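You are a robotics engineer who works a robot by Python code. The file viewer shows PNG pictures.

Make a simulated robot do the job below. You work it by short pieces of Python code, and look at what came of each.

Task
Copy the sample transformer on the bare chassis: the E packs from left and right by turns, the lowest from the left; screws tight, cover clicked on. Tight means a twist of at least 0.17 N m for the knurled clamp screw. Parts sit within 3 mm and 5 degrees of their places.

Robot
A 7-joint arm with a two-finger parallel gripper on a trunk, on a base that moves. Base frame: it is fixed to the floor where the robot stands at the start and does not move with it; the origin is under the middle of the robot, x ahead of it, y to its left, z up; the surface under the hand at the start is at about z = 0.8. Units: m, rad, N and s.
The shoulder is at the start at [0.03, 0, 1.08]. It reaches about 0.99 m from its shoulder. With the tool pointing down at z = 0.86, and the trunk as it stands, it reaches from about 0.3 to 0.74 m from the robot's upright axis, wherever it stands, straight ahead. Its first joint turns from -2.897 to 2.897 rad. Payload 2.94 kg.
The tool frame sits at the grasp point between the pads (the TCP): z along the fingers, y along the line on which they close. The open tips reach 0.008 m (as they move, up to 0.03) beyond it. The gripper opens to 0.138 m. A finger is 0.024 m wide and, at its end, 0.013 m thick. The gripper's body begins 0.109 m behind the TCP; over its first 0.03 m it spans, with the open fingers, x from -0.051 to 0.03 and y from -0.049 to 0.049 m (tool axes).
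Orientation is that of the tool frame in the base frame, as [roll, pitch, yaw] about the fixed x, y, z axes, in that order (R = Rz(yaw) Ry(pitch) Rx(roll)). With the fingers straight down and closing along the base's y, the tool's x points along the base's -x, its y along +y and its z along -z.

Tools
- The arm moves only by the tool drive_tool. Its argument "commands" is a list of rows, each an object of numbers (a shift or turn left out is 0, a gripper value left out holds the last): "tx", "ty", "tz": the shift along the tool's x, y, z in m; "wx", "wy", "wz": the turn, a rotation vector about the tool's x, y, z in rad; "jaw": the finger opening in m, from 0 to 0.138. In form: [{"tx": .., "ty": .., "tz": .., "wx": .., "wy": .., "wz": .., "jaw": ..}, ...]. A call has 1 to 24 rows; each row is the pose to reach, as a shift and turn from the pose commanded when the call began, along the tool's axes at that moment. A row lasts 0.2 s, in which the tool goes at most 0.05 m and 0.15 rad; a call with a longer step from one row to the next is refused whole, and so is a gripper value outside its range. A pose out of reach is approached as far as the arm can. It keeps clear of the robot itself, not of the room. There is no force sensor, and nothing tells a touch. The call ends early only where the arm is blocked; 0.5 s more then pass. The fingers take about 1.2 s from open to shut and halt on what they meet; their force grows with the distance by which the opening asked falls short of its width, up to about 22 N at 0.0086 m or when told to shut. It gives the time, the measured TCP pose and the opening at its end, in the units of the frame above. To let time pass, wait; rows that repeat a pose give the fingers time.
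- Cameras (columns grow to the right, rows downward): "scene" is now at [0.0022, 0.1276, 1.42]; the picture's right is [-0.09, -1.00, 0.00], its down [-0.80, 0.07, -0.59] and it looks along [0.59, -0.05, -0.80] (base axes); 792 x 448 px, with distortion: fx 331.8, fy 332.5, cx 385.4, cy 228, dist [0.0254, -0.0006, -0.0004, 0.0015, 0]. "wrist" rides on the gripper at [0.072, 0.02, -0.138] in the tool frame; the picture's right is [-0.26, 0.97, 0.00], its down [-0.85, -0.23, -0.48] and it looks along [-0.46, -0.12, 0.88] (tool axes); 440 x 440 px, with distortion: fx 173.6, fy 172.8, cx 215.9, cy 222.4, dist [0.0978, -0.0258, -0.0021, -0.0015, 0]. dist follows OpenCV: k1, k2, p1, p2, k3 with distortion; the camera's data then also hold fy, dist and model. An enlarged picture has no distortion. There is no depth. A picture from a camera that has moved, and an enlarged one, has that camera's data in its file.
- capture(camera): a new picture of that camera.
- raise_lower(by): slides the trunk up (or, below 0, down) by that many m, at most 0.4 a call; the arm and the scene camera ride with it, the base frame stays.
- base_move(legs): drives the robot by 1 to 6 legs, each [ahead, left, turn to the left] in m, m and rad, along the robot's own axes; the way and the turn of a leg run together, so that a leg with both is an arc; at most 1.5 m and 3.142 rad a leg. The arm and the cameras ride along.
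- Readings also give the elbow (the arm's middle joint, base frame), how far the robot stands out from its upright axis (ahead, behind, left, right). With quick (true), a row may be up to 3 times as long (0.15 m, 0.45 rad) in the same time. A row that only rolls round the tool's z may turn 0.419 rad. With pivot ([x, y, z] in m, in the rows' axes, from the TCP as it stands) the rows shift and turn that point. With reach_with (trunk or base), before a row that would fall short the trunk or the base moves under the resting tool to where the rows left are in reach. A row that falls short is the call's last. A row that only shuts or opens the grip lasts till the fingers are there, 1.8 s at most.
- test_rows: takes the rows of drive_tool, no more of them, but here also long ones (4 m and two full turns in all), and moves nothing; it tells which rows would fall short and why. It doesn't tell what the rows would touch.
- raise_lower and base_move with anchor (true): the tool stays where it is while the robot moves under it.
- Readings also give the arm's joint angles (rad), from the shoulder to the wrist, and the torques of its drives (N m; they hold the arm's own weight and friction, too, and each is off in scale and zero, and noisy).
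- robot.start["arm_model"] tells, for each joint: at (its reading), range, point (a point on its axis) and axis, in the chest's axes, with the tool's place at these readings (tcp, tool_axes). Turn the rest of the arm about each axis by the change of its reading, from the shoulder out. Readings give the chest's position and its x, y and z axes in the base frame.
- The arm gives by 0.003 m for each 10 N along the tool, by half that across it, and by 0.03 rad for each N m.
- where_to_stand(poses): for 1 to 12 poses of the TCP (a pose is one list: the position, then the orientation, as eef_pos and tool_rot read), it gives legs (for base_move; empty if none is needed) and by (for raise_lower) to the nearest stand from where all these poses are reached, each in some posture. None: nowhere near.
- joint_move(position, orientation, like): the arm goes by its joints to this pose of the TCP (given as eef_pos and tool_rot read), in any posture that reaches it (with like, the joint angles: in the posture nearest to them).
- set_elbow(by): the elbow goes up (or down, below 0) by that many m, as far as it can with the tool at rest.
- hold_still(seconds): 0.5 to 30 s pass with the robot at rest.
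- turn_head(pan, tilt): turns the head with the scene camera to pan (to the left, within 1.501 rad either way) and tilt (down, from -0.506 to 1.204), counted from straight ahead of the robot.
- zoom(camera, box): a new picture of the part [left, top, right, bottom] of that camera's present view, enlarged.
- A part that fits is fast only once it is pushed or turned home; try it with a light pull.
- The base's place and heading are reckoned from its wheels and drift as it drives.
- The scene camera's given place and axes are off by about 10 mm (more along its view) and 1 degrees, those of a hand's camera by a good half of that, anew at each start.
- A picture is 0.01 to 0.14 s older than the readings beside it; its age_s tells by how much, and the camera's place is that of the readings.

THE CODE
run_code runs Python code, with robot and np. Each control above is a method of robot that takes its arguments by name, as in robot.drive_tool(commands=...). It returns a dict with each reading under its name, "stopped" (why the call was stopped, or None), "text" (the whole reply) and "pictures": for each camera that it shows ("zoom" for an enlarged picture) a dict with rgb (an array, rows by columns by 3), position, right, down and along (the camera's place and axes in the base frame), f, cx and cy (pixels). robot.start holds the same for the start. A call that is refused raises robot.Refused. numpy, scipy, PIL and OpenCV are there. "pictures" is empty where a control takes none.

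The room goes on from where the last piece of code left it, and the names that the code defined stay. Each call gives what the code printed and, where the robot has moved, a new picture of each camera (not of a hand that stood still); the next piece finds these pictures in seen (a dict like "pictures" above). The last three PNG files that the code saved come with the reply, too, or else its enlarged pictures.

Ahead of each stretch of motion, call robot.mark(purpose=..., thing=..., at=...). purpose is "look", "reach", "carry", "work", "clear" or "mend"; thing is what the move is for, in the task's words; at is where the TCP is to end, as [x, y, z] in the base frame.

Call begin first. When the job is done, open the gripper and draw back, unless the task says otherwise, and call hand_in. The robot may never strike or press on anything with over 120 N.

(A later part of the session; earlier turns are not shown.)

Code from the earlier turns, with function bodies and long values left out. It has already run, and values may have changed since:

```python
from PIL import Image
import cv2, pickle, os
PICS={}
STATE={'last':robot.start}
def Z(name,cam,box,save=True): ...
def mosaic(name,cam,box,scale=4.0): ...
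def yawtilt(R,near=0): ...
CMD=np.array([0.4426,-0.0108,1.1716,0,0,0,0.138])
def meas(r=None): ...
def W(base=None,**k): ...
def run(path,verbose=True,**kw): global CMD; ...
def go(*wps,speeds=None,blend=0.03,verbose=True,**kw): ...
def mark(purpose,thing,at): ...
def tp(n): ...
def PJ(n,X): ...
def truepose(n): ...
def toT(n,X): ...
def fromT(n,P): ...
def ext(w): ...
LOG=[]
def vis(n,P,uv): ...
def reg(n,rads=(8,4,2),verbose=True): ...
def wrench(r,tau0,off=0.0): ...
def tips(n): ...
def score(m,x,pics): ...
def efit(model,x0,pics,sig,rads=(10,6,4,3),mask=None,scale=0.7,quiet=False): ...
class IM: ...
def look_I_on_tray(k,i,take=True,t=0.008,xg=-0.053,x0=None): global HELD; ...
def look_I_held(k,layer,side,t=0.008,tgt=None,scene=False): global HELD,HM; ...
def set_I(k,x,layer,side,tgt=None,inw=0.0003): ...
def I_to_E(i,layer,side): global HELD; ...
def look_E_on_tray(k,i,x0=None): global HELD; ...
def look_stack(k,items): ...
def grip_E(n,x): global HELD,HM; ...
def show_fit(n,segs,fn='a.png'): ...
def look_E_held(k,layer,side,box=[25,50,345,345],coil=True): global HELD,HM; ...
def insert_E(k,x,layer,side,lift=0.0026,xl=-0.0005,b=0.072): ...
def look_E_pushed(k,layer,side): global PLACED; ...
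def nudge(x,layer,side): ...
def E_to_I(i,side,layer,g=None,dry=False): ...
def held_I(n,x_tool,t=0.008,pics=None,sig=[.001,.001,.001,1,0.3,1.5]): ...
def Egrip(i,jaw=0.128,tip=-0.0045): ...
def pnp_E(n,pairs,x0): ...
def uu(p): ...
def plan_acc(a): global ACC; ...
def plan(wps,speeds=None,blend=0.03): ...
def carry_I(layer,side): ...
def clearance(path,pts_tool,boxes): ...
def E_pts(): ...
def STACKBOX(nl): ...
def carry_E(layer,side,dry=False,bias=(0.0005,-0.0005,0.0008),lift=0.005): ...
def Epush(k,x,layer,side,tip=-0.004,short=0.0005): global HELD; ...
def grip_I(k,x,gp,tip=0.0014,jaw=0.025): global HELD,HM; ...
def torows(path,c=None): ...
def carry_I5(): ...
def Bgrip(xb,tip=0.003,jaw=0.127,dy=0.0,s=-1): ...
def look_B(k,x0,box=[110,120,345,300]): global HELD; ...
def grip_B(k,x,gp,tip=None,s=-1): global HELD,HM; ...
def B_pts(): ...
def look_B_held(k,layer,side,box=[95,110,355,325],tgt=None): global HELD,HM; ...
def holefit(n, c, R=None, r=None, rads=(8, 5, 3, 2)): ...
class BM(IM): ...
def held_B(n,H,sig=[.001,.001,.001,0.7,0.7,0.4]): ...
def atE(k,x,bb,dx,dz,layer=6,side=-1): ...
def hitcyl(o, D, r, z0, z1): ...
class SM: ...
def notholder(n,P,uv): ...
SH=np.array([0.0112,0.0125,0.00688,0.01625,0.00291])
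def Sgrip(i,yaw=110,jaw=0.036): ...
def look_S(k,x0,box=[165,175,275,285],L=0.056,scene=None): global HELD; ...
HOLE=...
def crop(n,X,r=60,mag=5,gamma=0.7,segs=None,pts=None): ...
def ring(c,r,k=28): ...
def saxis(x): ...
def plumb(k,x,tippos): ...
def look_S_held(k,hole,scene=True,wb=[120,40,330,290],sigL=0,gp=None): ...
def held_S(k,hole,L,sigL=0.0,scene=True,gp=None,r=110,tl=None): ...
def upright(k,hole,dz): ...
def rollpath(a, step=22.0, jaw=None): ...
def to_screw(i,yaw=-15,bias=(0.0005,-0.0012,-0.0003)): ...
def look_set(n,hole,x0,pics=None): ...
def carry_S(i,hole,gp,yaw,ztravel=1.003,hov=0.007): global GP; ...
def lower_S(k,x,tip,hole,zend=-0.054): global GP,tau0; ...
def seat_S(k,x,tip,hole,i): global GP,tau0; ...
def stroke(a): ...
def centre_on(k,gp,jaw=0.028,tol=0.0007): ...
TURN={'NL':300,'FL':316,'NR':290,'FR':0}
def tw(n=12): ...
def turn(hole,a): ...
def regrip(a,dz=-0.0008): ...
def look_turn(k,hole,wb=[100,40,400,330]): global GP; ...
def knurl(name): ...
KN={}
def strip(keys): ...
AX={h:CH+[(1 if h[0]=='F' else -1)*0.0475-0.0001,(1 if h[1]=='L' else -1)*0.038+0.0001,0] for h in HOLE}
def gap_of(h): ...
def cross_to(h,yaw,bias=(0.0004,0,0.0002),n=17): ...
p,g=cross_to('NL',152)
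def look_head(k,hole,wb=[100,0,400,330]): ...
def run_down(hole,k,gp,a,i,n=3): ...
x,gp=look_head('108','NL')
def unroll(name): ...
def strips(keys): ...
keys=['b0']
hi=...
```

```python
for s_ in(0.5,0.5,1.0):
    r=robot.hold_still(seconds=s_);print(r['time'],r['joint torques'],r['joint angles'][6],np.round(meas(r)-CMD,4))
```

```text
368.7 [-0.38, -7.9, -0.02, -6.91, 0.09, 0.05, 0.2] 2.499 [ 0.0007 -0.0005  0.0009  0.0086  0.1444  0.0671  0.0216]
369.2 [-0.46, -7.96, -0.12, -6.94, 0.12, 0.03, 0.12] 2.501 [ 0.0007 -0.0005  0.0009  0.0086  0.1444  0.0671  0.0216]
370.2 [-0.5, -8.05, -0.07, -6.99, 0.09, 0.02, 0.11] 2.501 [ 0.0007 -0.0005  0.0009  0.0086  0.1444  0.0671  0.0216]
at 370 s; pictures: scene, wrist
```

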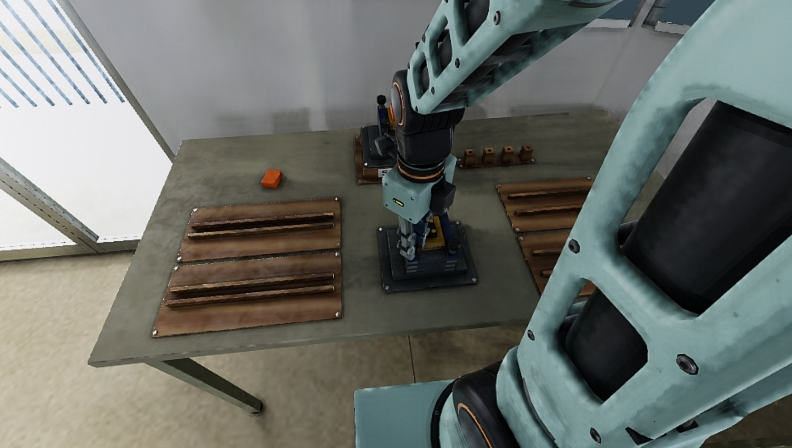

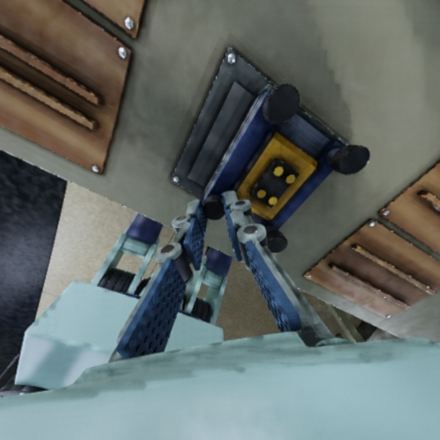

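```python
def slow(n=6,step=0.4):
    t0=STATE['last']['time'];r=run([W(dyaw=-step*(j+1)) for j in range(n)],verbose=False)
    print('  t',r['time'],'tau7',r['joint torques'][6],'q7',r['joint angles'][6],'yaw lag',round(meas(r)[3]-CMD[3],2));return r['joint torques'][6]
v=[slow(6),slow(3),slow(3)]
```

```text
t 371.5 tau7 0.28 q7 2.534 yaw lag 0.46
  t 372.3 tau7 0.28 q7 2.557 yaw lag 0.34
  t 373.1 tau7 0.33 q7 2.58 yaw lag 0.34
at 373 s; pictures: scene, wrist
```

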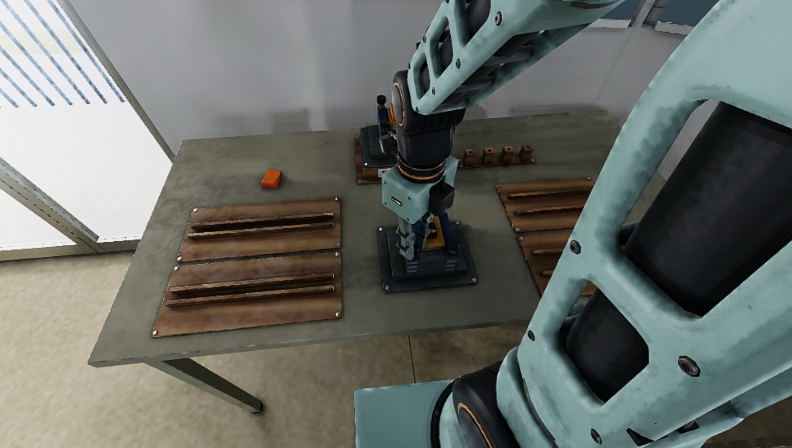

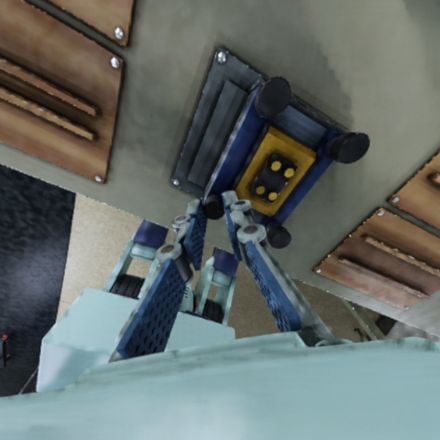

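```python
p,g=cross_to('NR',143,bias=(0.0002,0.0004,0.0002),n=16)
mark('clear','clamp screw 1',W(dz=0.028));run([W(jaw=0.033)],verbose=False)
mark('reach','clamp screw 3',g);run(p,quick=True)
x,gp=look_head('109','NR',wb=[40,0,340,330])
xx,m=look_set('S109','NL',np.array([AX['NL'][0],AX['NL'][1],0.9097]))
```

```text
every row is in reach
t 378.5 meas [  0.2805   0.0175   0.9299 143.0441   0.1763   0.0825   0.0329] err mm/deg [ 0.08 -1.84 -0.41  0.04  0.18  0.08 -0.1 ] stopped None
  q [-1.613, -0.41, -1.525, 2.388, -0.555, 0.855, -2.021] tau [-0.5, 5.97, 3.22, -6.21, 0.15, -0.05, 0.07] chest [-0.0496, 0.0432, 1.0786]
 reg W109 [-0.09 -0.16  1.2   0.01  0.32  0.2 ] edges 93 / 98 bolts ['cFR', 'cNR', 'eFR2', 'eNR'] [0.2 0.9 0.  0.2 0.6 0.2 0.3 0.3]
 true-cmd [ 0.42 -1.36  1.03  0.06  0.14  0.07 -0.1 ]
 reg S109 [ 0.2  -0.01  0.04  0.06  0.01 -0.13] edges 185 / 203 bolts ['cFL', 'cFR', 'cNL', 'cNR'] [-0.1  0.1 -0.2  0.4 -0.1  0.3 -0.1  0.4]
  score 91 of 134
  NR head off [-0.2   0.22 31.46] gap 2.71
 head in tool [-1.12 -1.32 18.85] depth 10.53 predicted gap 2.84
  score 45 of 64
  NL head off [-0.27  0.1  28.99] gap 0.24
at 378 s; pictures: scene, wrist, a.png
```

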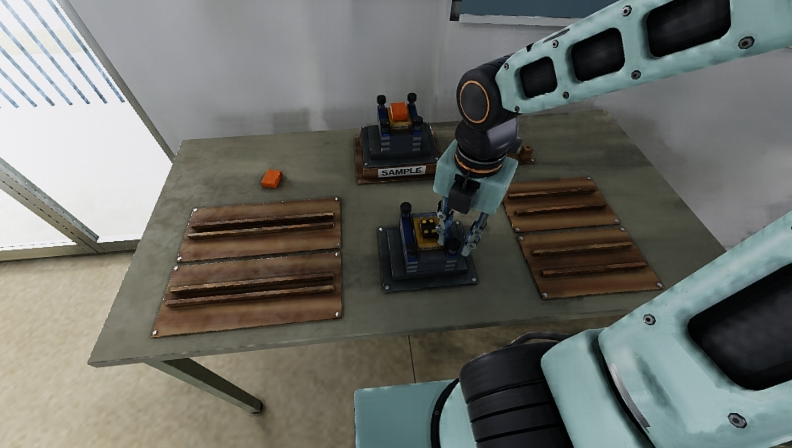

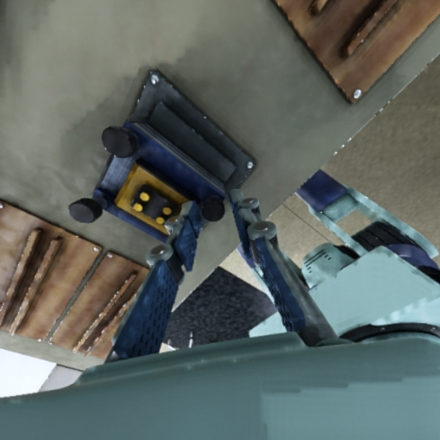

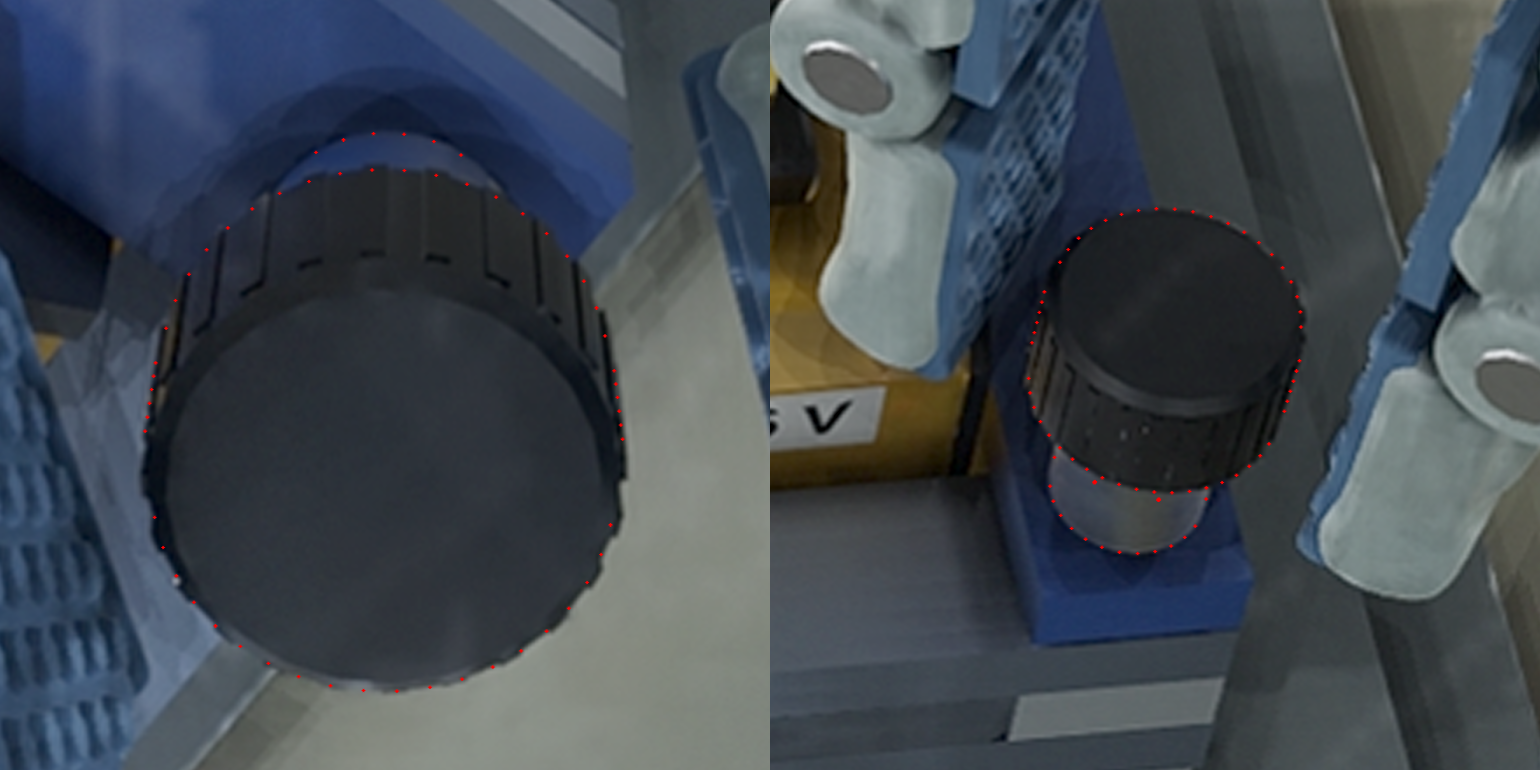

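```python
print(STATE['last']['elbow'],STATE['last']["joints allow a turn about the tool's z of"])
print(robot.test_rows(commands=torows(rollpath(-300)))['text'])
gp2=gp.copy();gp2[:2]*=1.3
run_down('NR','109',gp2,300,3)
x,gp=look_head('110','NR',wb=[100,0,360,330])
```

```text
[0.02, -0.0945, 1.4112] [5.411, -1.571]
every row is in reach
t 383.6 meas [   0.2808    0.0195    0.9299 -157.0817   -0.0661    0.0965    0.0219] err mm/deg [ 0.46 -1.18 -0.41 -0.08 -0.07  0.1  21.9 ] stopped None
  q [-1.929, -0.051, -1.99, 2.388, -0.07, 0.737, 2.733] tau [-0.51, 5.16, 0.45, -7.64, 0.07, 0.19, 0.03] chest [-0.0493, 0.0432, 1.0786]
   NR turned 590 tau7 0.03 yaw err -0.08 width 0.0219 z 0.9299
  regripped: width 0.0222 tau7 0.05 q7 -1.539
t 393.0 meas [   0.2807    0.0186    0.9288 -157.0818    0.1145    0.1106    0.0222] err mm/deg [ 0.36 -2.08 -0.66 -0.08  0.11  0.11 22.2 ] stopped None
  q [-1.887, -0.065, -1.944, 2.389, -0.089, 0.733, 2.751] tau [-0.87, 4.74, 0.66, -9.42, -0.02, -0.5, 0.07] chest [-0.0496, 0.0433, 1.0785]
   NR turned 890 tau7 0.07 yaw err -0.08 width 0.0222 z 0.9288
  regripped: width 0.0222 tau7 0.07 q7 -1.553
t 401.6 meas [   0.2806    0.0207    0.9275 -157.2535    0.0756   -0.0925    0.0222] err mm/deg [ 0.26  0.02 -1.11 -0.25  0.08 -0.09 22.2 ] stopped None
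  q [-1.895, -0.059, -1.953, 2.393, -0.084, 0.728, 2.749] tau [-0.24, 5.68, 0.84, -8.43, 0.11, 0.25, 0.05] chest [-0.049, 0.0444, 1.0793]
   NR turned 1190 tau7 0.05 yaw err -0.25 width 0.0222 z 0.9275
 reg W110 [-0.26 -1.15  0.25 -0.5   0.65 -0.15] edges 140 / 141 bolts ['cFR', 'cNL', 'i8'] [-0.6  1.   2.9  4.1 -0.1  0.6]
 true-cmd [ 0.46 -0.96 -0.59 -0.31  0.04  0.01 22.2 ]
 reg S110 [ 0.15 -0.01  0.03 -0.01 -0.06 -0.18] edges 155 / 188 bolts ['cFL', 'cNL', 'cNR'] [-0.5  0.1  0.1  0.3 -0.2  0.4]
  score 53 of 84
  NR head off [-0.24  0.21 29.2 ] gap 0.45
 head in tool [-0.1  -0.06 17.79] depth 11.59 predicted gap 0.34
at 402 s; pictures: scene, wrist, a.png
```

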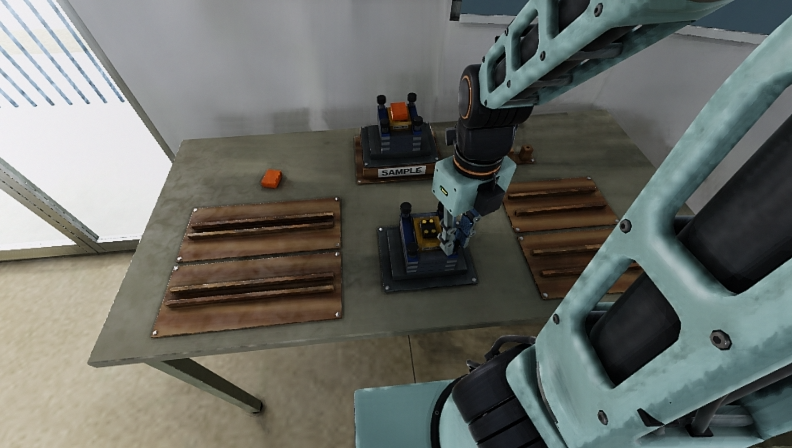

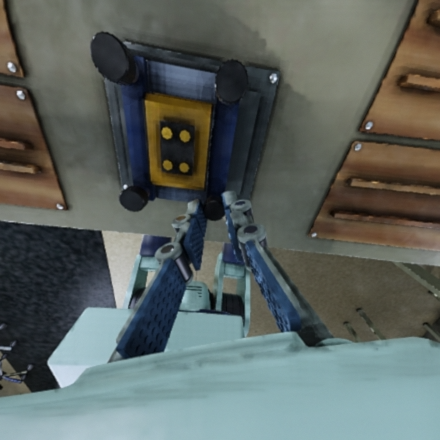

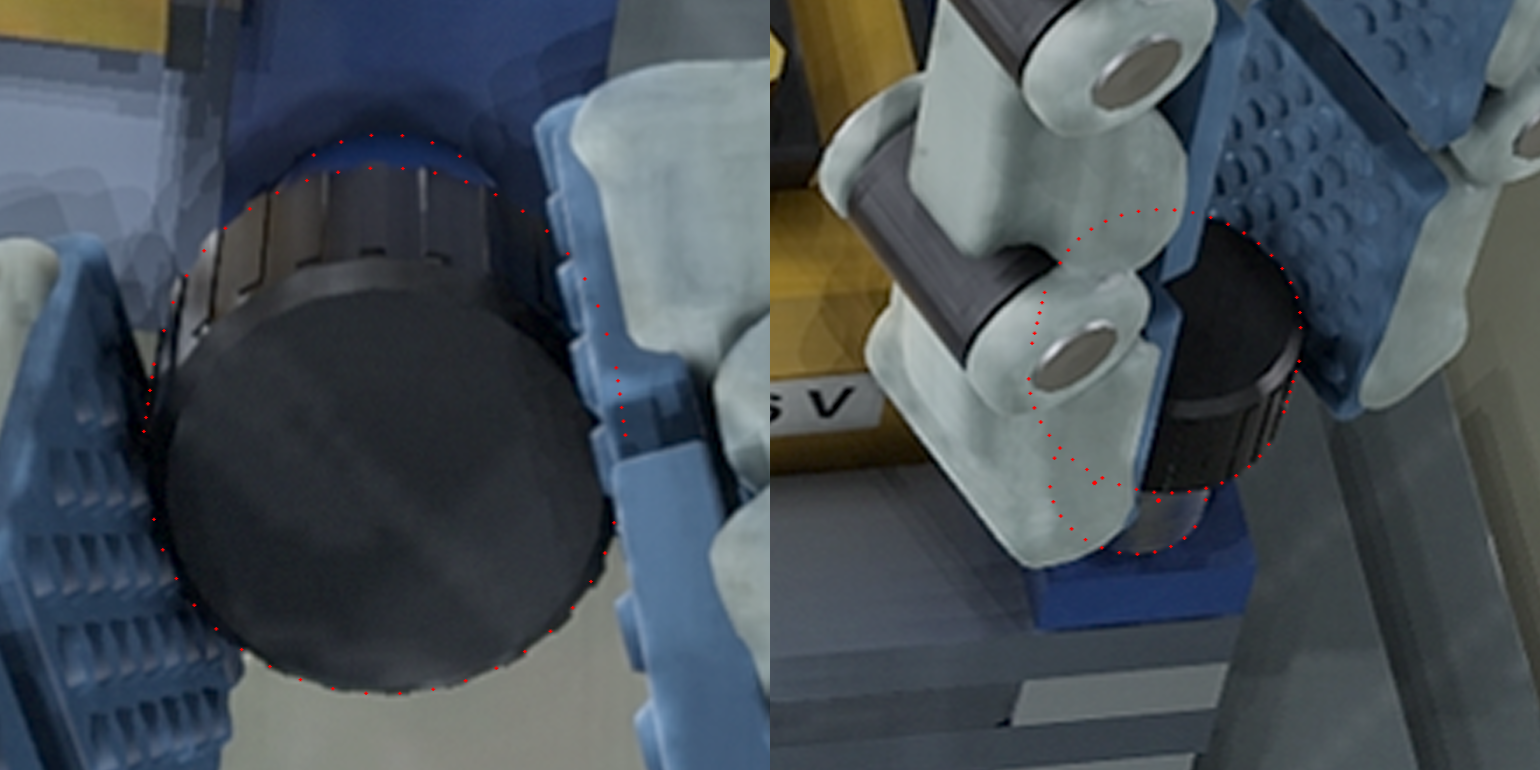

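```python
def tighten(hole):
    a=1390-TURN[hole];n=int(np.ceil(a/22+0.5));w=np.ones(n);w[0]=0.5;w*=a/w.sum()
    st=np.r_[w,[15,12,10,8,6,4,2.5,1.2,0.6,0.4,0.4,0.4]];p=np.array([W(dyaw=-c) for c in np.cumsum(st)]);assert len(p)<=24
    txt=robot.test_rows(commands=torows(p))['text'];assert 'every row' in txt,txt
    r=run(p);TURN[hole]+=st.sum();print('  ',hole,'turned',TURN[hole],'tau7',r['joint torques'][6],'yaw lag',round(meas(r)[3]-CMD[3],2));return r
regrip(280,dz=-0.0003);unroll('c0')
r=tighten('NR');print(unroll('c1'));strips(['c0','c1'])
```

```text
regripped: width 0.0219 tau7 0.06 q7 -1.262
t 411.6 meas [   0.2818    0.0193    0.9277 -137.372    -0.0283   -0.104     0.0213] err mm/deg [ 1.46 -1.38 -0.61  0.13 -0.03 -0.1  21.3 ] stopped None
  q [-1.906, -0.063, -1.962, 2.395, -0.089, 0.724, 2.407] tau [-1.25, 4.34, 1.03, -7.91, 0.51, 0.18, 0.2] chest [-0.0493, 0.0443, 1.081]
   NR turned 1450.5 tau7 0.2 yaw lag 0.13
[-0.0001  0.0001  0.0176]
at 412 s; pictures: scene, wrist, b.png
```

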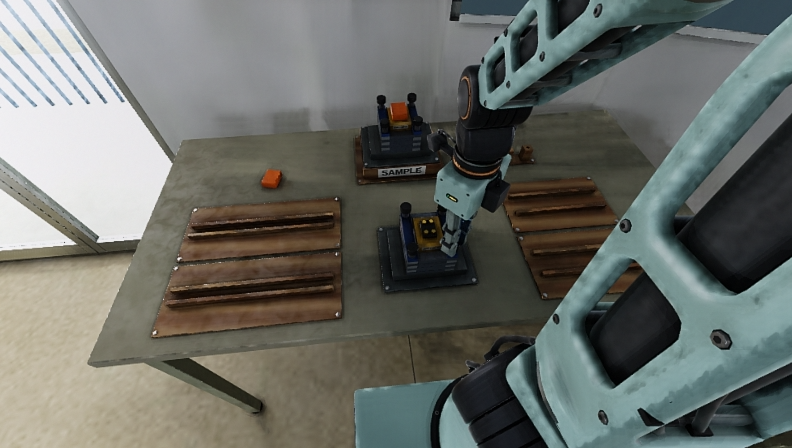

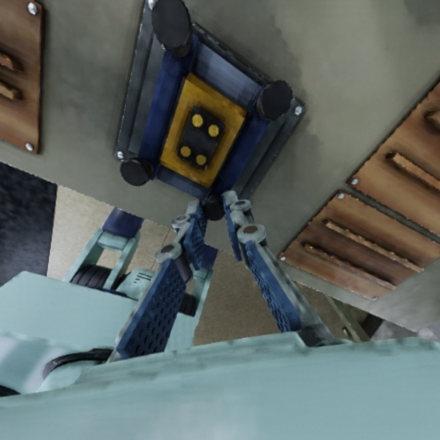

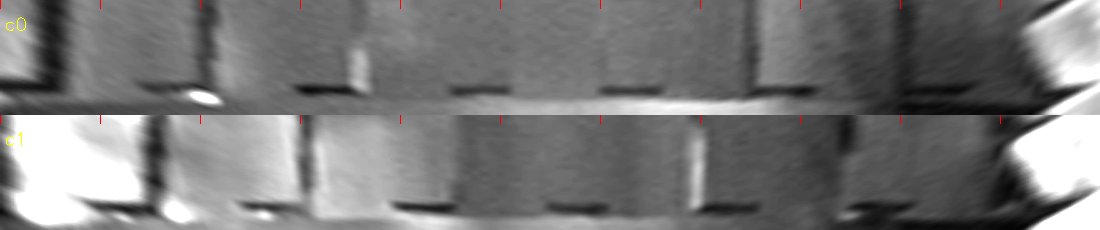

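```python
v=[slow(5,0.6),slow(3,0.5)];unroll('c2');strips(['c0','c1','c2'])
```

```text
t 412.6 tau7 0.24 q7 2.454 yaw lag 0.55
  t 414.0 tau7 0.15 q7 2.489 yaw lag -0.07
at 414 s; pictures: scene, wrist, b.png
```

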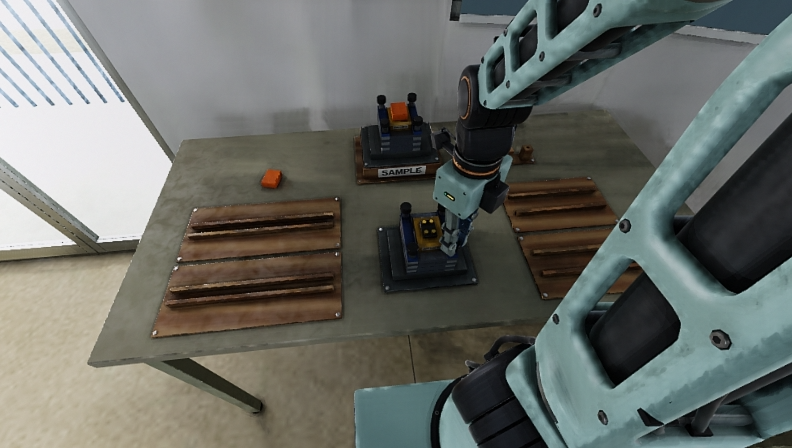

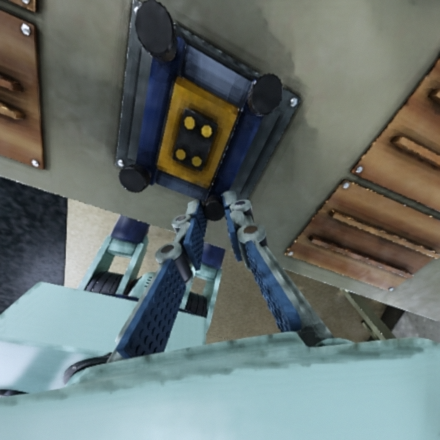

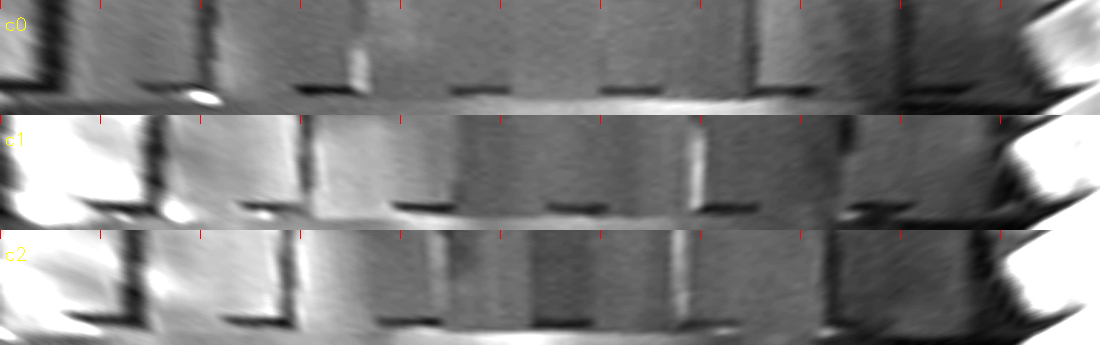

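```python
def phase(name):
    im=KN[name].astype(float);a=np.arange(-40,70,0.25);sel=(a>-26)&(a<49)
    best=None
    for r0 in range(80,104):
        pr=np.minimum(im[r0-1:r0+2].mean(0)/np.maximum(im[r0-14:r0-8].mean(0),1),1.0)[sel];c=((pr-pr.mean())*np.exp(2j*np.pi*a[sel]/15)).mean()
        if best is None or abs(c)>abs(best): best=c
    return (np.degrees(np.angle(-best))/24)%15
print({k:round(phase(k),1) for k in KN if k[0] in 'bc'})
def nudge_turn(hole,a,name):
    st=np.array([0.35,0.35,0.15,0.08,0.07])*a;r=run([W(dyaw=-c) for c in np.cumsum(st)],verbose=False);TURN[hole]+=a;h=unroll(name)
    print('  ',name,'t',r['time'],'tau7',r['joint torques'][6],'lag',round(meas(r)[3]-CMD[3],2),'phase',round(phase(name),1),'q7',r['joint angles'][6],'head',np.round(h*1e3,1),'w',r['gripper_width'])
for j in(3,4,5): nudge_turn('NR',7,'c%d'%j)
strips(['c%d'%j for j in range(6)])
```

```text
{'b0': np.float64(1.4), 'b1': np.float64(1.5), 'b2': np.float64(1.3), 'b3': np.float64(12.6), 'b4': np.float64(7.9), 'b5': np.float64(2.6), 'b6': np.float64(12.9), 'b7': np.float64(8.2), 'c0': np.float64(7.9), 'c1': np.float64(2.6), 'c2': np.float64(0.9)}
   c3 t 415.2 tau7 0.28 lag 0.51 phase 14.1 q7 2.597 head [-0.   0.1 17.8] w 0.0218
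   c4 t 416.3 tau7 0.19 lag 0.58 phase 13.9 q7 2.71 head [ 0.   0.  17.8] w 0.0218
   c5 t 417.6 tau7 0.21 lag 0.07 phase 6.1 q7 2.857 head [ 0.3  0.2 17.9] w 0.0218
at 418 s; pictures: scene, wrist, b.png
```

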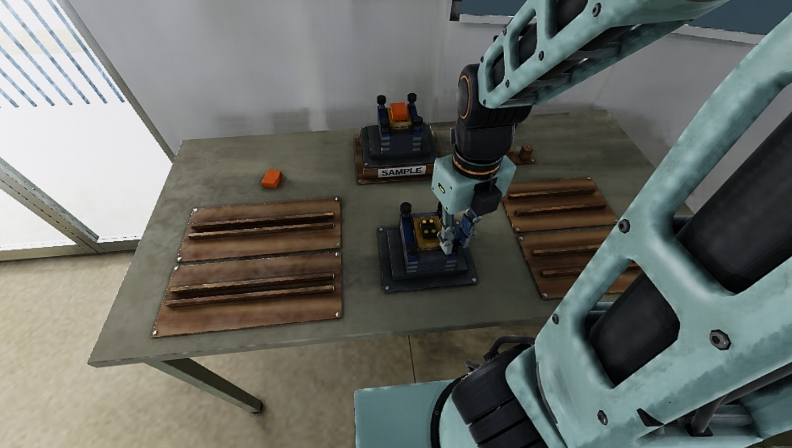

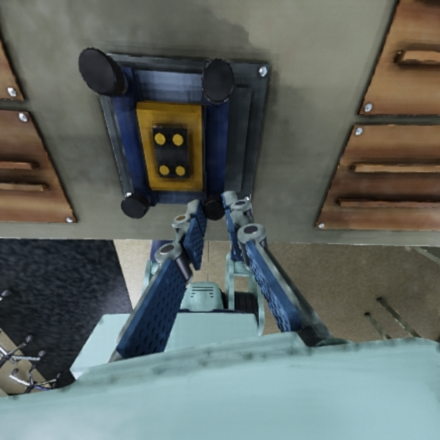

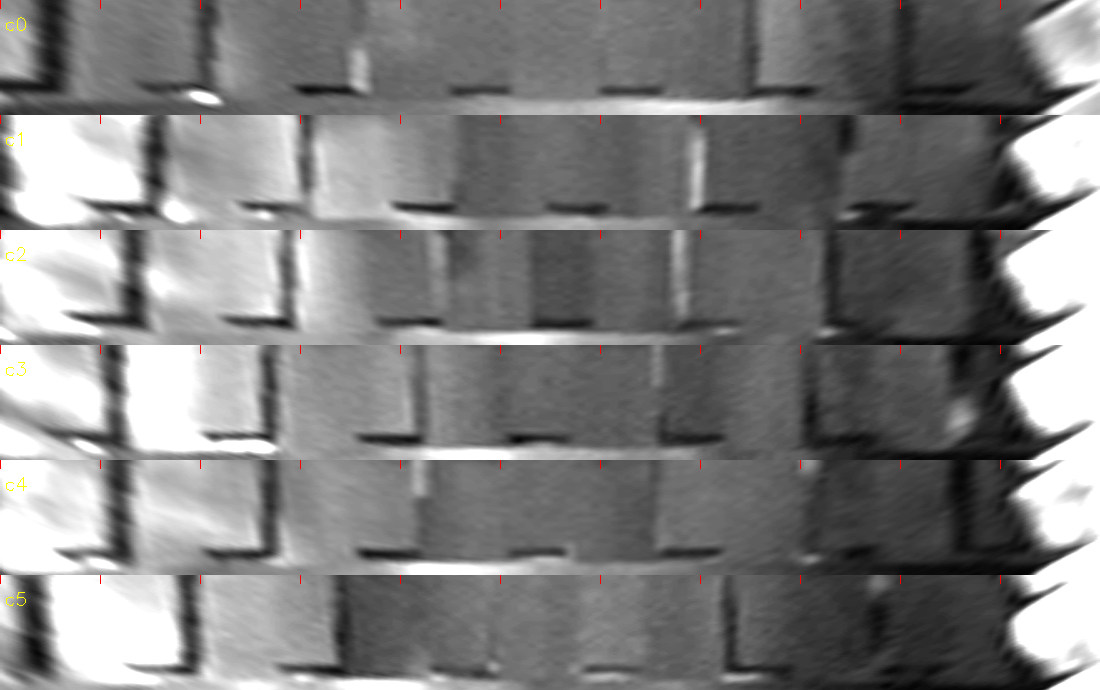

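```python
def creep(hole,a,name,n=4):
    r=run([W(dyaw=-a*(j+1)/n) for j in range(n)],verbose=False);TURN[hole]+=a;h=unroll(name);ph=phase(name)
    lag=meas(r)[3]-CMD[3];sl=(STATE.get('ph',ph)-ph+3)%15-3;STATE['ph']=ph
    print('  ',name,'t',r['time'],'tau7',r['joint torques'][6],'lag',round(lag,2),'phase',round(ph,1),'slip',round(sl,1),'q7',r['joint angles'][6],'head',np.round(h*1e3,1),'w',r['gripper_width'],'tau',r['joint torques'][4:6]);return sl
regrip(75,dz=0);unroll('d0');STATE['ph']=phase('d0');print(STATE['ph'])
for j in range(1,9): creep('NR',4,'d%d'%j)
```

```text
regripped: width 0.0221 tau7 0.14 q7 1.55
5.8403687861287565
   d1 t 422.1 tau7 0.28 lag 0.35 phase 2.4 slip 3.4 q7 1.621 head [ 0.5  0.3 18.1] w 0.0221 tau [0.34, -0.1]
   d2 t 423.0 tau7 0.23 lag 0.51 phase 14.3 slip 3.1 q7 1.693 head [ 0.5  0.3 17.9] w 0.0221 tau [0.34, -0.26]
   d3 t 423.9 tau7 0.2 lag 0.39 phase 10.6 slip 3.7 q7 1.761 head [ 0.2  0.2 18. ] w 0.0221 tau [0.18, 0.0]
   d4 t 424.9 tau7 0.21 lag 0.32 phase 6.5 slip 4.2 q7 1.834 head [ 0.3  0.2 18. ] w 0.0215 tau [0.19, 0.0]
   d5 t 426.0 tau7 0.26 lag 0.19 phase 2.3 slip 4.2 q7 1.906 head [ 0.3  0.3 18.1] w 0.0215 tau [0.22, 0.01]
   d6 t 427.4 tau7 0.23 lag 0.35 phase 14.3 slip 3.0 q7 1.969 head [ 0.5  0.2 18. ] w 0.0222 tau [0.13, 0.11]
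   d7 t 428.6 tau7 0.19 lag 0.11 phase 10.2 slip 4.1 q7 2.032 head [ 0.4  0.3 18.2] w 0.0222 tau [0.56, -0.12]
   d8 t 429.5 tau7 0.17 lag 0.28 phase 6.3 slip 3.9 q7 2.094 head [ 0.1  0.3 18.1] w 0.0222 tau [0.31, 0.03]
at 430 s; pictures: scene, wrist, 2177_zoom.png, 2179_zoom.png, 2181_zoom.png
```

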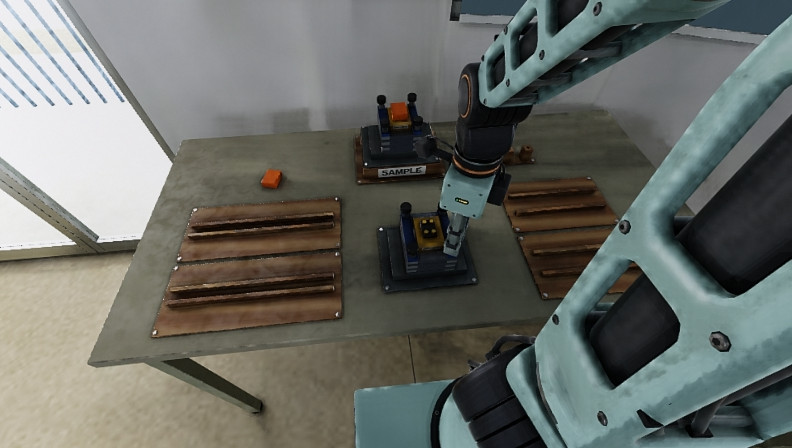

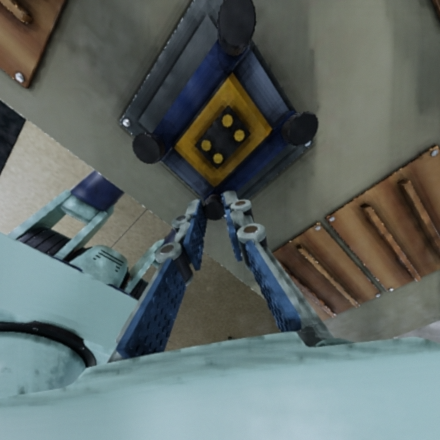

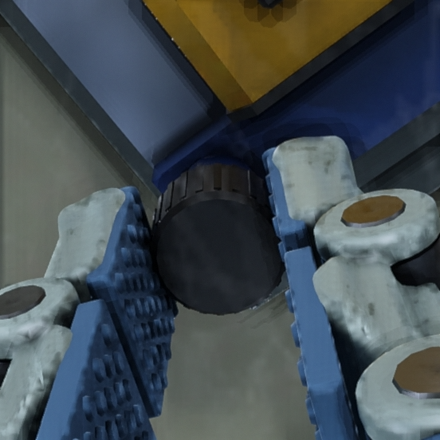

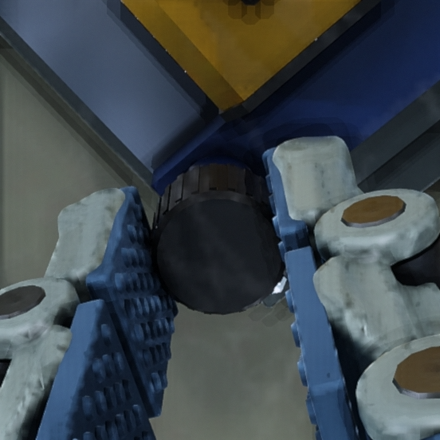

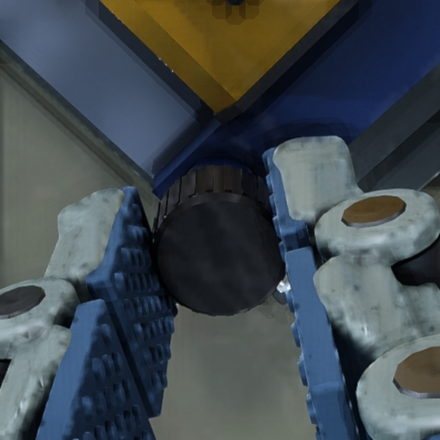

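```python
def hop_to(h,yaw,bias=(0.0004,0,0.0002)):
    zt=HOLE[h][2]+SH[1]+SH[3]+max(0,gap_of(h))
    g=W(p=np.array([AX[h][0],AX[h][1],zt-0.0115+ext(0.022)])-bias,yaw=yaw,tx=0,ty=0,jaw=0.033);c=W(jaw=0.033)
    p=plan([W(c,z=0.956,dyaw=0.1*(yaw-c[3])),W(g,z=0.956,dyaw=-0.1*(yaw-c[3])),g],[0.014,0.025,0.012],[0.010,0.010]);p[:,6]=0.033
    print(len(p),robot.test_rows(commands=torows(p))['text']);return p,g
p,g=hop_to('FR',-75,bias=(-0.0002,-0.0003,0.0002))
mark('clear','clamp screw 3',W(dz=0.028));run([W(jaw=0.033)],verbose=False)
mark('reach','clamp screw 4',g);run(p)
x,gp=look_head('111','FR',wb=[40,0,340,330])
xx,m=look_set('S111','NR',np.array([AX['NR'][0],AX['NR'][1],0.9097]))
```

```text
10 every row is in reach
t 433.2 meas [  0.3775   0.0192   0.9263 -75.3208  -0.163    0.1701   0.0325] err mm/deg [ 1.68 -0.84 -1.17 -0.32 -0.16  0.17 -0.5 ] stopped None
  q [-2.166, -0.464, -2.047, 2.091, -0.534, 0.904, 1.735] tau [-0.29, 11.93, 3.85, -6.48, 0.12, -0.02, 0.08] chest [-0.0492, 0.0444, 1.0809]
 reg W111 [-0.6  -0.42  0.52  0.32  1.33  0.34] edges 128 / 136 bolts ['cFL', 'cFR', 'cNL', 'cNR', 'sNR', 'i3', 'i5', 'i8'] [-1.  -1.1 -0.1 -0.8 -0.2 -1.3  0.1  0.3 -1.5  0.4 -0.1 -0.1 -0.  -0.1 -0.1  0.1]
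 true-cmd [ 0.92 -0.77  0.67 -0.21 -0.16  0.33 -0.5 ]
 reg S111 [ 0.2  -0.02  0.    0.04  0.06 -0.07] edges 202 / 218 bolts ['cFL', 'cFR', 'cNL', 'cNR'] [-0.   0.1 -0.3  0.5  0.1  0.2 -0.3  0.4]
  score 50 of 98
  FR head off [-0.13  0.19 28.33] gap -0.42
 head in tool [ 0.62 -0.71 18.77] depth 10.61 predicted gap -0.24
  score 50 of 76
  NR head off [-0.27  0.4  28.49] gap -0.26
at 433 s; pictures: scene, wrist, a.png
```

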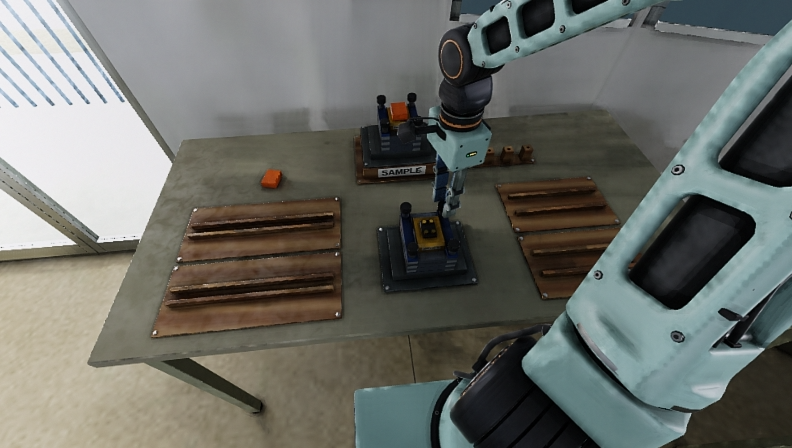

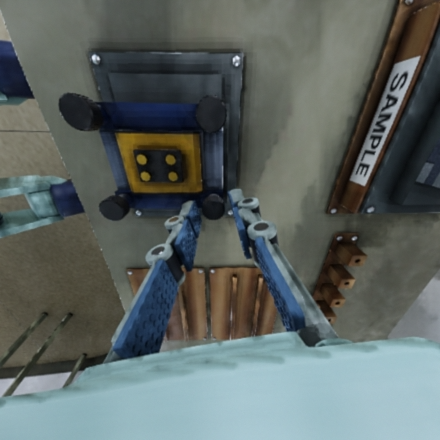

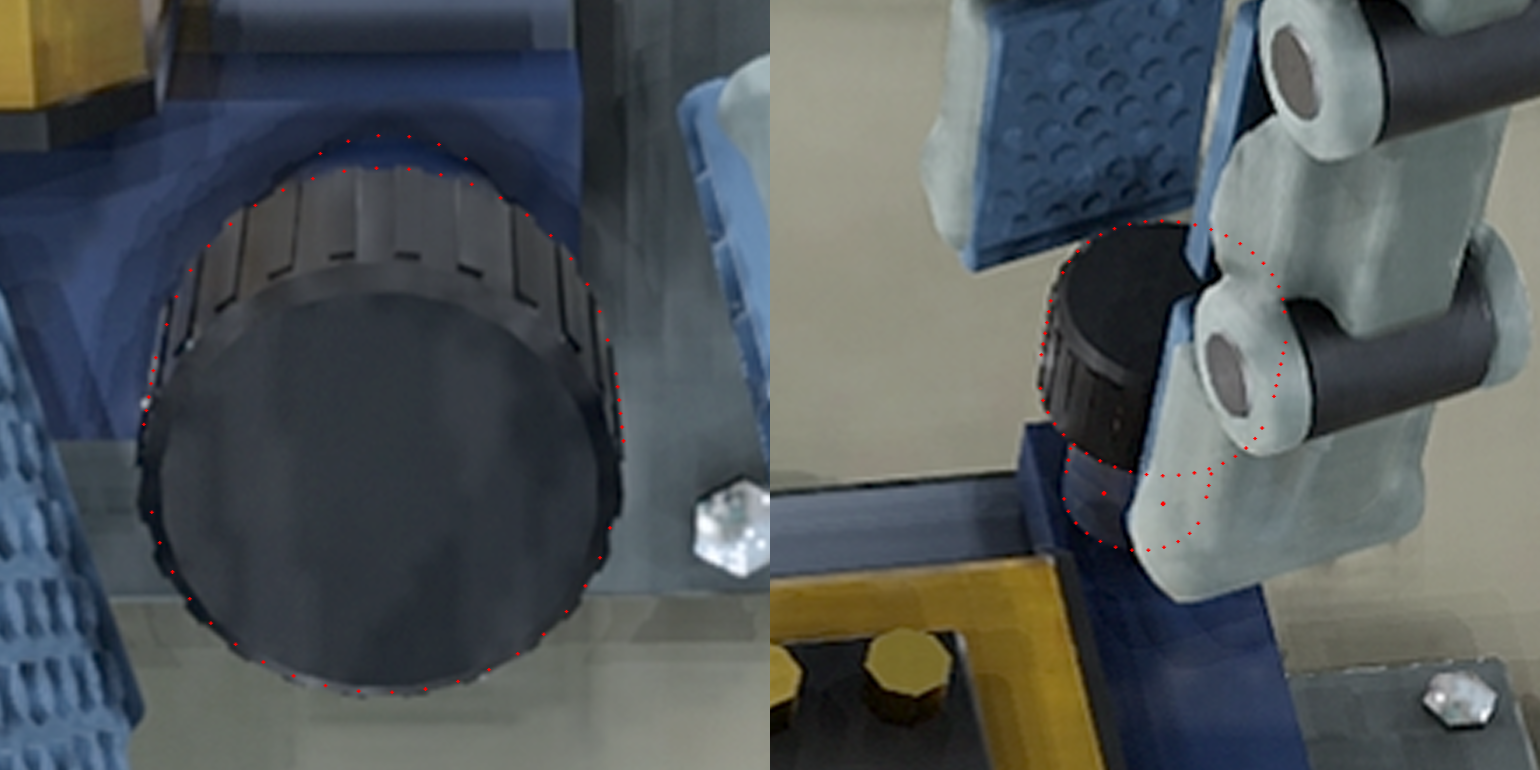

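```python
T,R=tp('W111');d=R@np.array([gp[0],gp[1],0])*0.6
mark('work','clamp screw 4',CMD)
run([W(dx=d[0],dy=d[1],dz=-0.0008,jaw=0.029)],verbose=False);run([W(jaw=0.0)],verbose=False)
unroll('e0');STATE['ph']=phase('e0');print(STATE['ph'])
sl=[]
for j in range(1,9):
    sl.append(creep('FR',7,'e%d'%j,n=6))
    if len(sl)>=3 and sum(sl[-3:])>18.5: break
strips([k for k in KN if k[0]=='e'])
```

```text
4.285061238150443
   e1 t 436.4 tau7 0.24 lag 0.49 phase 1.1 slip 3.2 q7 1.831 head [ 0.4  0.1 17.6] w 0.0219 tau [0.28, -0.01]
   e2 t 437.8 tau7 0.16 lag 0.04 phase 7.8 slip 8.3 q7 1.937 head [ 0.5  0.3 18.1] w 0.0219 tau [0.27, -0.86]
   e3 t 439.2 tau7 0.24 lag 0.22 phase 2.4 slip 5.4 q7 2.04 head [-0.4  0.1 17.5] w 0.0218 tau [0.23, -0.14]
   e4 t 440.5 tau7 0.24 lag 0.58 phase 12.0 slip 5.3 q7 2.142 head [ 0.  -0.1 17.5] w 0.022 tau [0.13, -0.56]
at 441 s; pictures: scene, wrist, b.png
```

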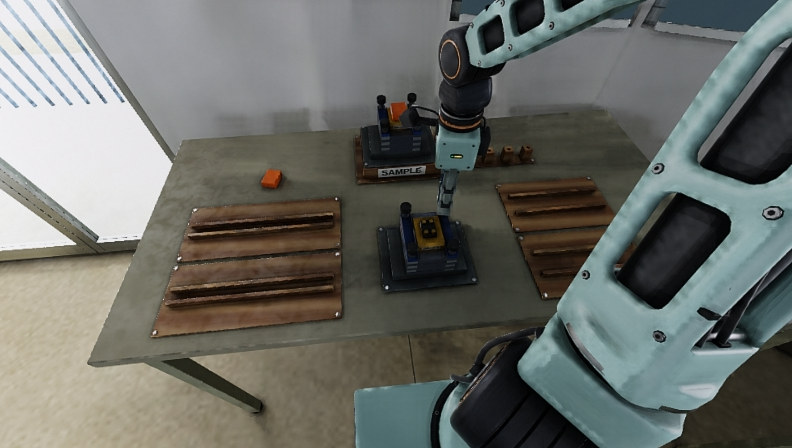

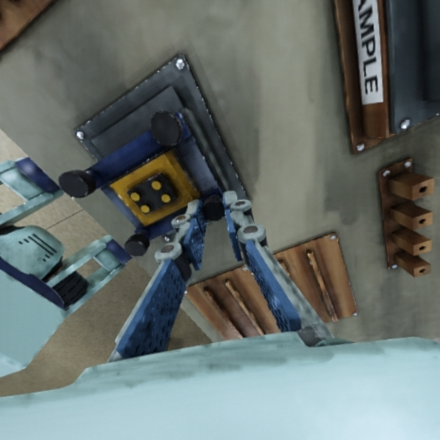

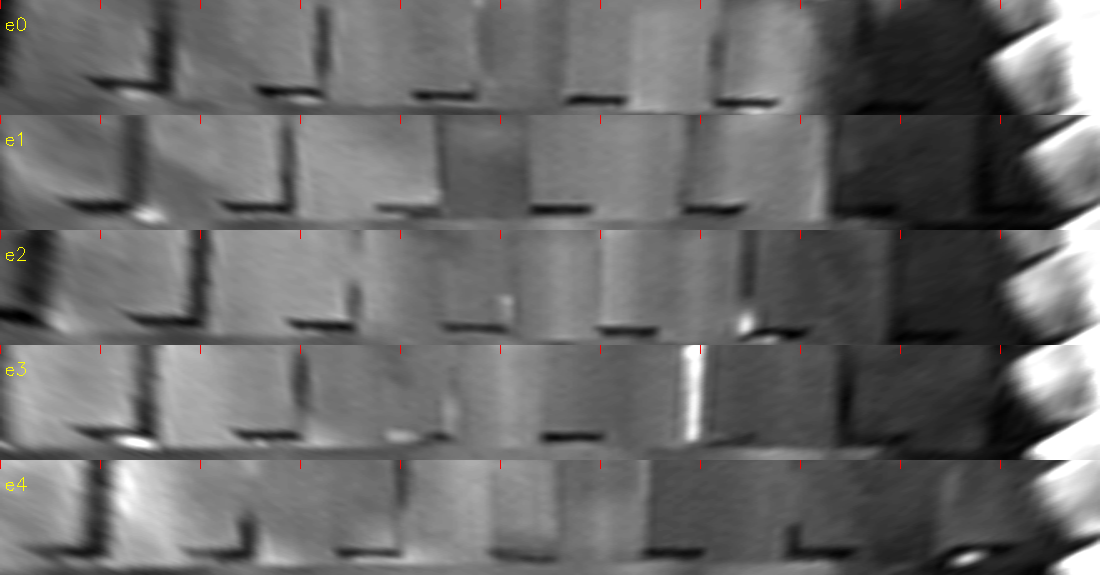

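```python
def crawl(hole,name,a=2.0,n=5):
    r=run([W(dyaw=-a*(j+1)/n) for j in range(n)],verbose=False);TURN[hole]+=a;h=unroll(name);ph=phase(name)
    lag=meas(r)[3]-CMD[3];sl=(STATE.get('ph',ph)-ph+3)%15-3;STATE['ph']=ph;LOG.append((hole,ph,r['joint torques'][6]))
    print('  ',name,'t',r['time'],'tau7',r['joint torques'][6],'lag',round(lag,2),'phase',round(ph,1),'slip',round(sl,1),'head',np.round(h*1e3,1),'q',r['joint angles'][:3],'tau',r['joint torques'][:6]);return sl
LOG=[]
for j in range(1,9): crawl('FR','f%d'%j)
strips([k for k in KN if k[0]=='f'])
```

```text
f1 t 441.7 tau7 0.21 lag 0.34 phase 7.9 slip 4.1 head [-0.4  0.3 18. ] q [-2.241, -0.403, -2.157] tau [0.55, 12.92, 2.3, -7.8, -0.14, 0.14]
   f2 t 443.0 tau7 0.24 lag 0.22 phase 5.7 slip 2.2 head [-0.2  0.4 18.2] q [-2.243, -0.401, -2.162] tau [-0.76, 11.86, 2.49, -7.18, 0.22, 0.03]
   f3 t 444.3 tau7 0.15 lag 0.22 phase 4.4 slip 1.3 head [-0.2  0.3 18. ] q [-2.253, -0.398, -2.173] tau [-1.58, 11.44, 3.7, -6.89, 0.56, -0.18]
   f4 t 445.7 tau7 0.15 lag 0.16 phase 4.4 slip 0.0 head [-0.4 -0.1 17.6] q [-2.231, -0.412, -2.143] tau [-0.8, 11.66, 3.04, -7.08, 0.19, 0.1]
   f5 t 447.0 tau7 0.17 lag 0.09 phase 1.8 slip 2.6 head [-0.5 -0.  17.5] q [-2.238, -0.408, -2.152] tau [-0.75, 11.85, 2.75, -6.95, 0.24, -0.01]
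   f6 t 448.2 tau7 0.17 lag 0.37 phase 14.4 slip 2.4 head [-0.5  0.1 17.6] q [-2.243, -0.405, -2.159] tau [-0.82, 11.8, 2.69, -6.94, 0.22, 0.01]
   f7 t 450.0 tau7 0.17 lag 0.2 phase 12.5 slip 1.9 head [-0.5  0.2 17.6] q [-2.248, -0.401, -2.166] tau [-0.4, 12.19, 3.29, -7.87, 0.15, 0.0]
   f8 t 451.3 tau7 0.21 lag 0.08 phase 10.6 slip 1.9 head [-0.5  0.1 17.5] q [-2.255, -0.4, -2.175] tau [-0.73, 12.66, 2.94, -8.36, 0.22, -0.02]
at 451 s; pictures: scene, wrist, b.png
```

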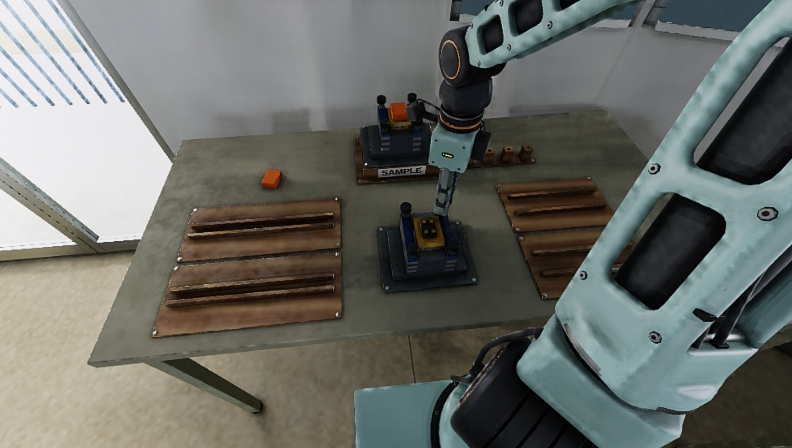

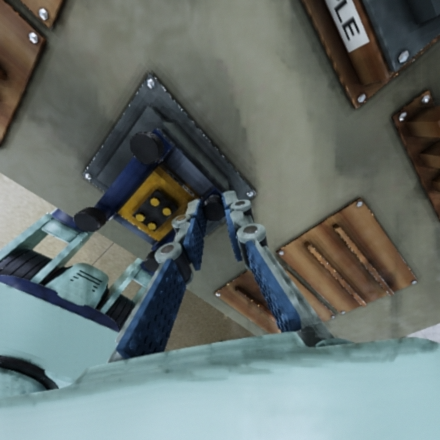

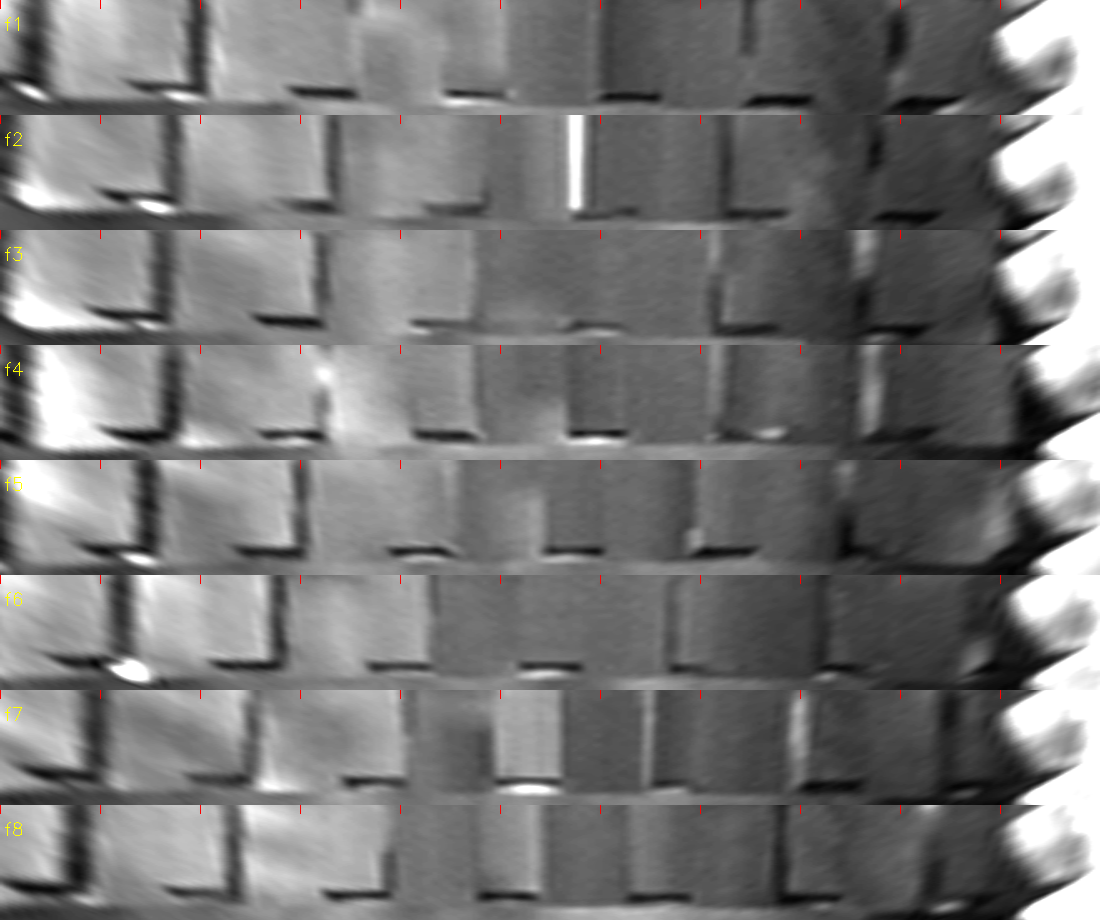

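```python
tau0=np.array(STATE['last']['joint torques']);h0=unroll('g0')
mosaic('W112','wrist',[40,0,340,330],6);reg('W112');z0=truepose('W112')[2]-CMD[2];print('true-cmd z',z0*1e3)
r=go(W(dz=0.007),speeds=0.002)
print('wrench',np.round(wrench(r,tau0),2))
mosaic('W113','wrist',[40,0,340,330],6);reg('W113');z1=truepose('W113')[2]-CMD[2];print('true-cmd z',z1*1e3,'rise',(truepose('W113')[2]-truepose('W112')[2])*1e3)
Z('k_g1','wrist',[178,168,251,241]);Image.fromarray(np.hstack([(255*(PICS[n]['rgb']/255.)**0.6).astype(np.uint8) for n in('k_g0','k_g1')])).save('a.png')
```

```text
reg W112 [-0.1   0.05  0.55  0.21  0.76 -0.14] edges 119 / 145 bolts ['cFL', 'cNL', 'i8'] [-1.5  0.5 -0.4 -0.5 -0.5  0.1]
true-cmd z 0.46158155898712305
t 452.3 meas [   0.376     0.0202    0.9291 -119.152    -0.0277    0.1856    0.0216] err mm/deg [ 0.69 -0.08 -4.57 -0.15 -0.03  0.19 21.6 ] stopped None
  q [-2.248, -0.393, -2.168, 2.094, -0.428, 0.867, 2.41] tau [-0.41, 16.12, 4.97, -12.03, 0.05, 0.03, 0.03] chest [-0.0482, 0.0437, 1.0803]
wrench [ 0.02 -0.42 14.05  0.05  0.03  0.18]
 reg W113 [ 0.13 -0.53  0.64  0.16  1.19 -1.18] edges 124 / 139 bolts ['cFL', 'cFR', 'cNL', 'i8'] [-1.2  0.5 -0.8  0.4 -0.9 -0.4 -0.7  0.1]
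true-cmd z -4.100961558211713 rise 2.43745688280117
at 452 s; pictures: scene, wrist, a.png
```

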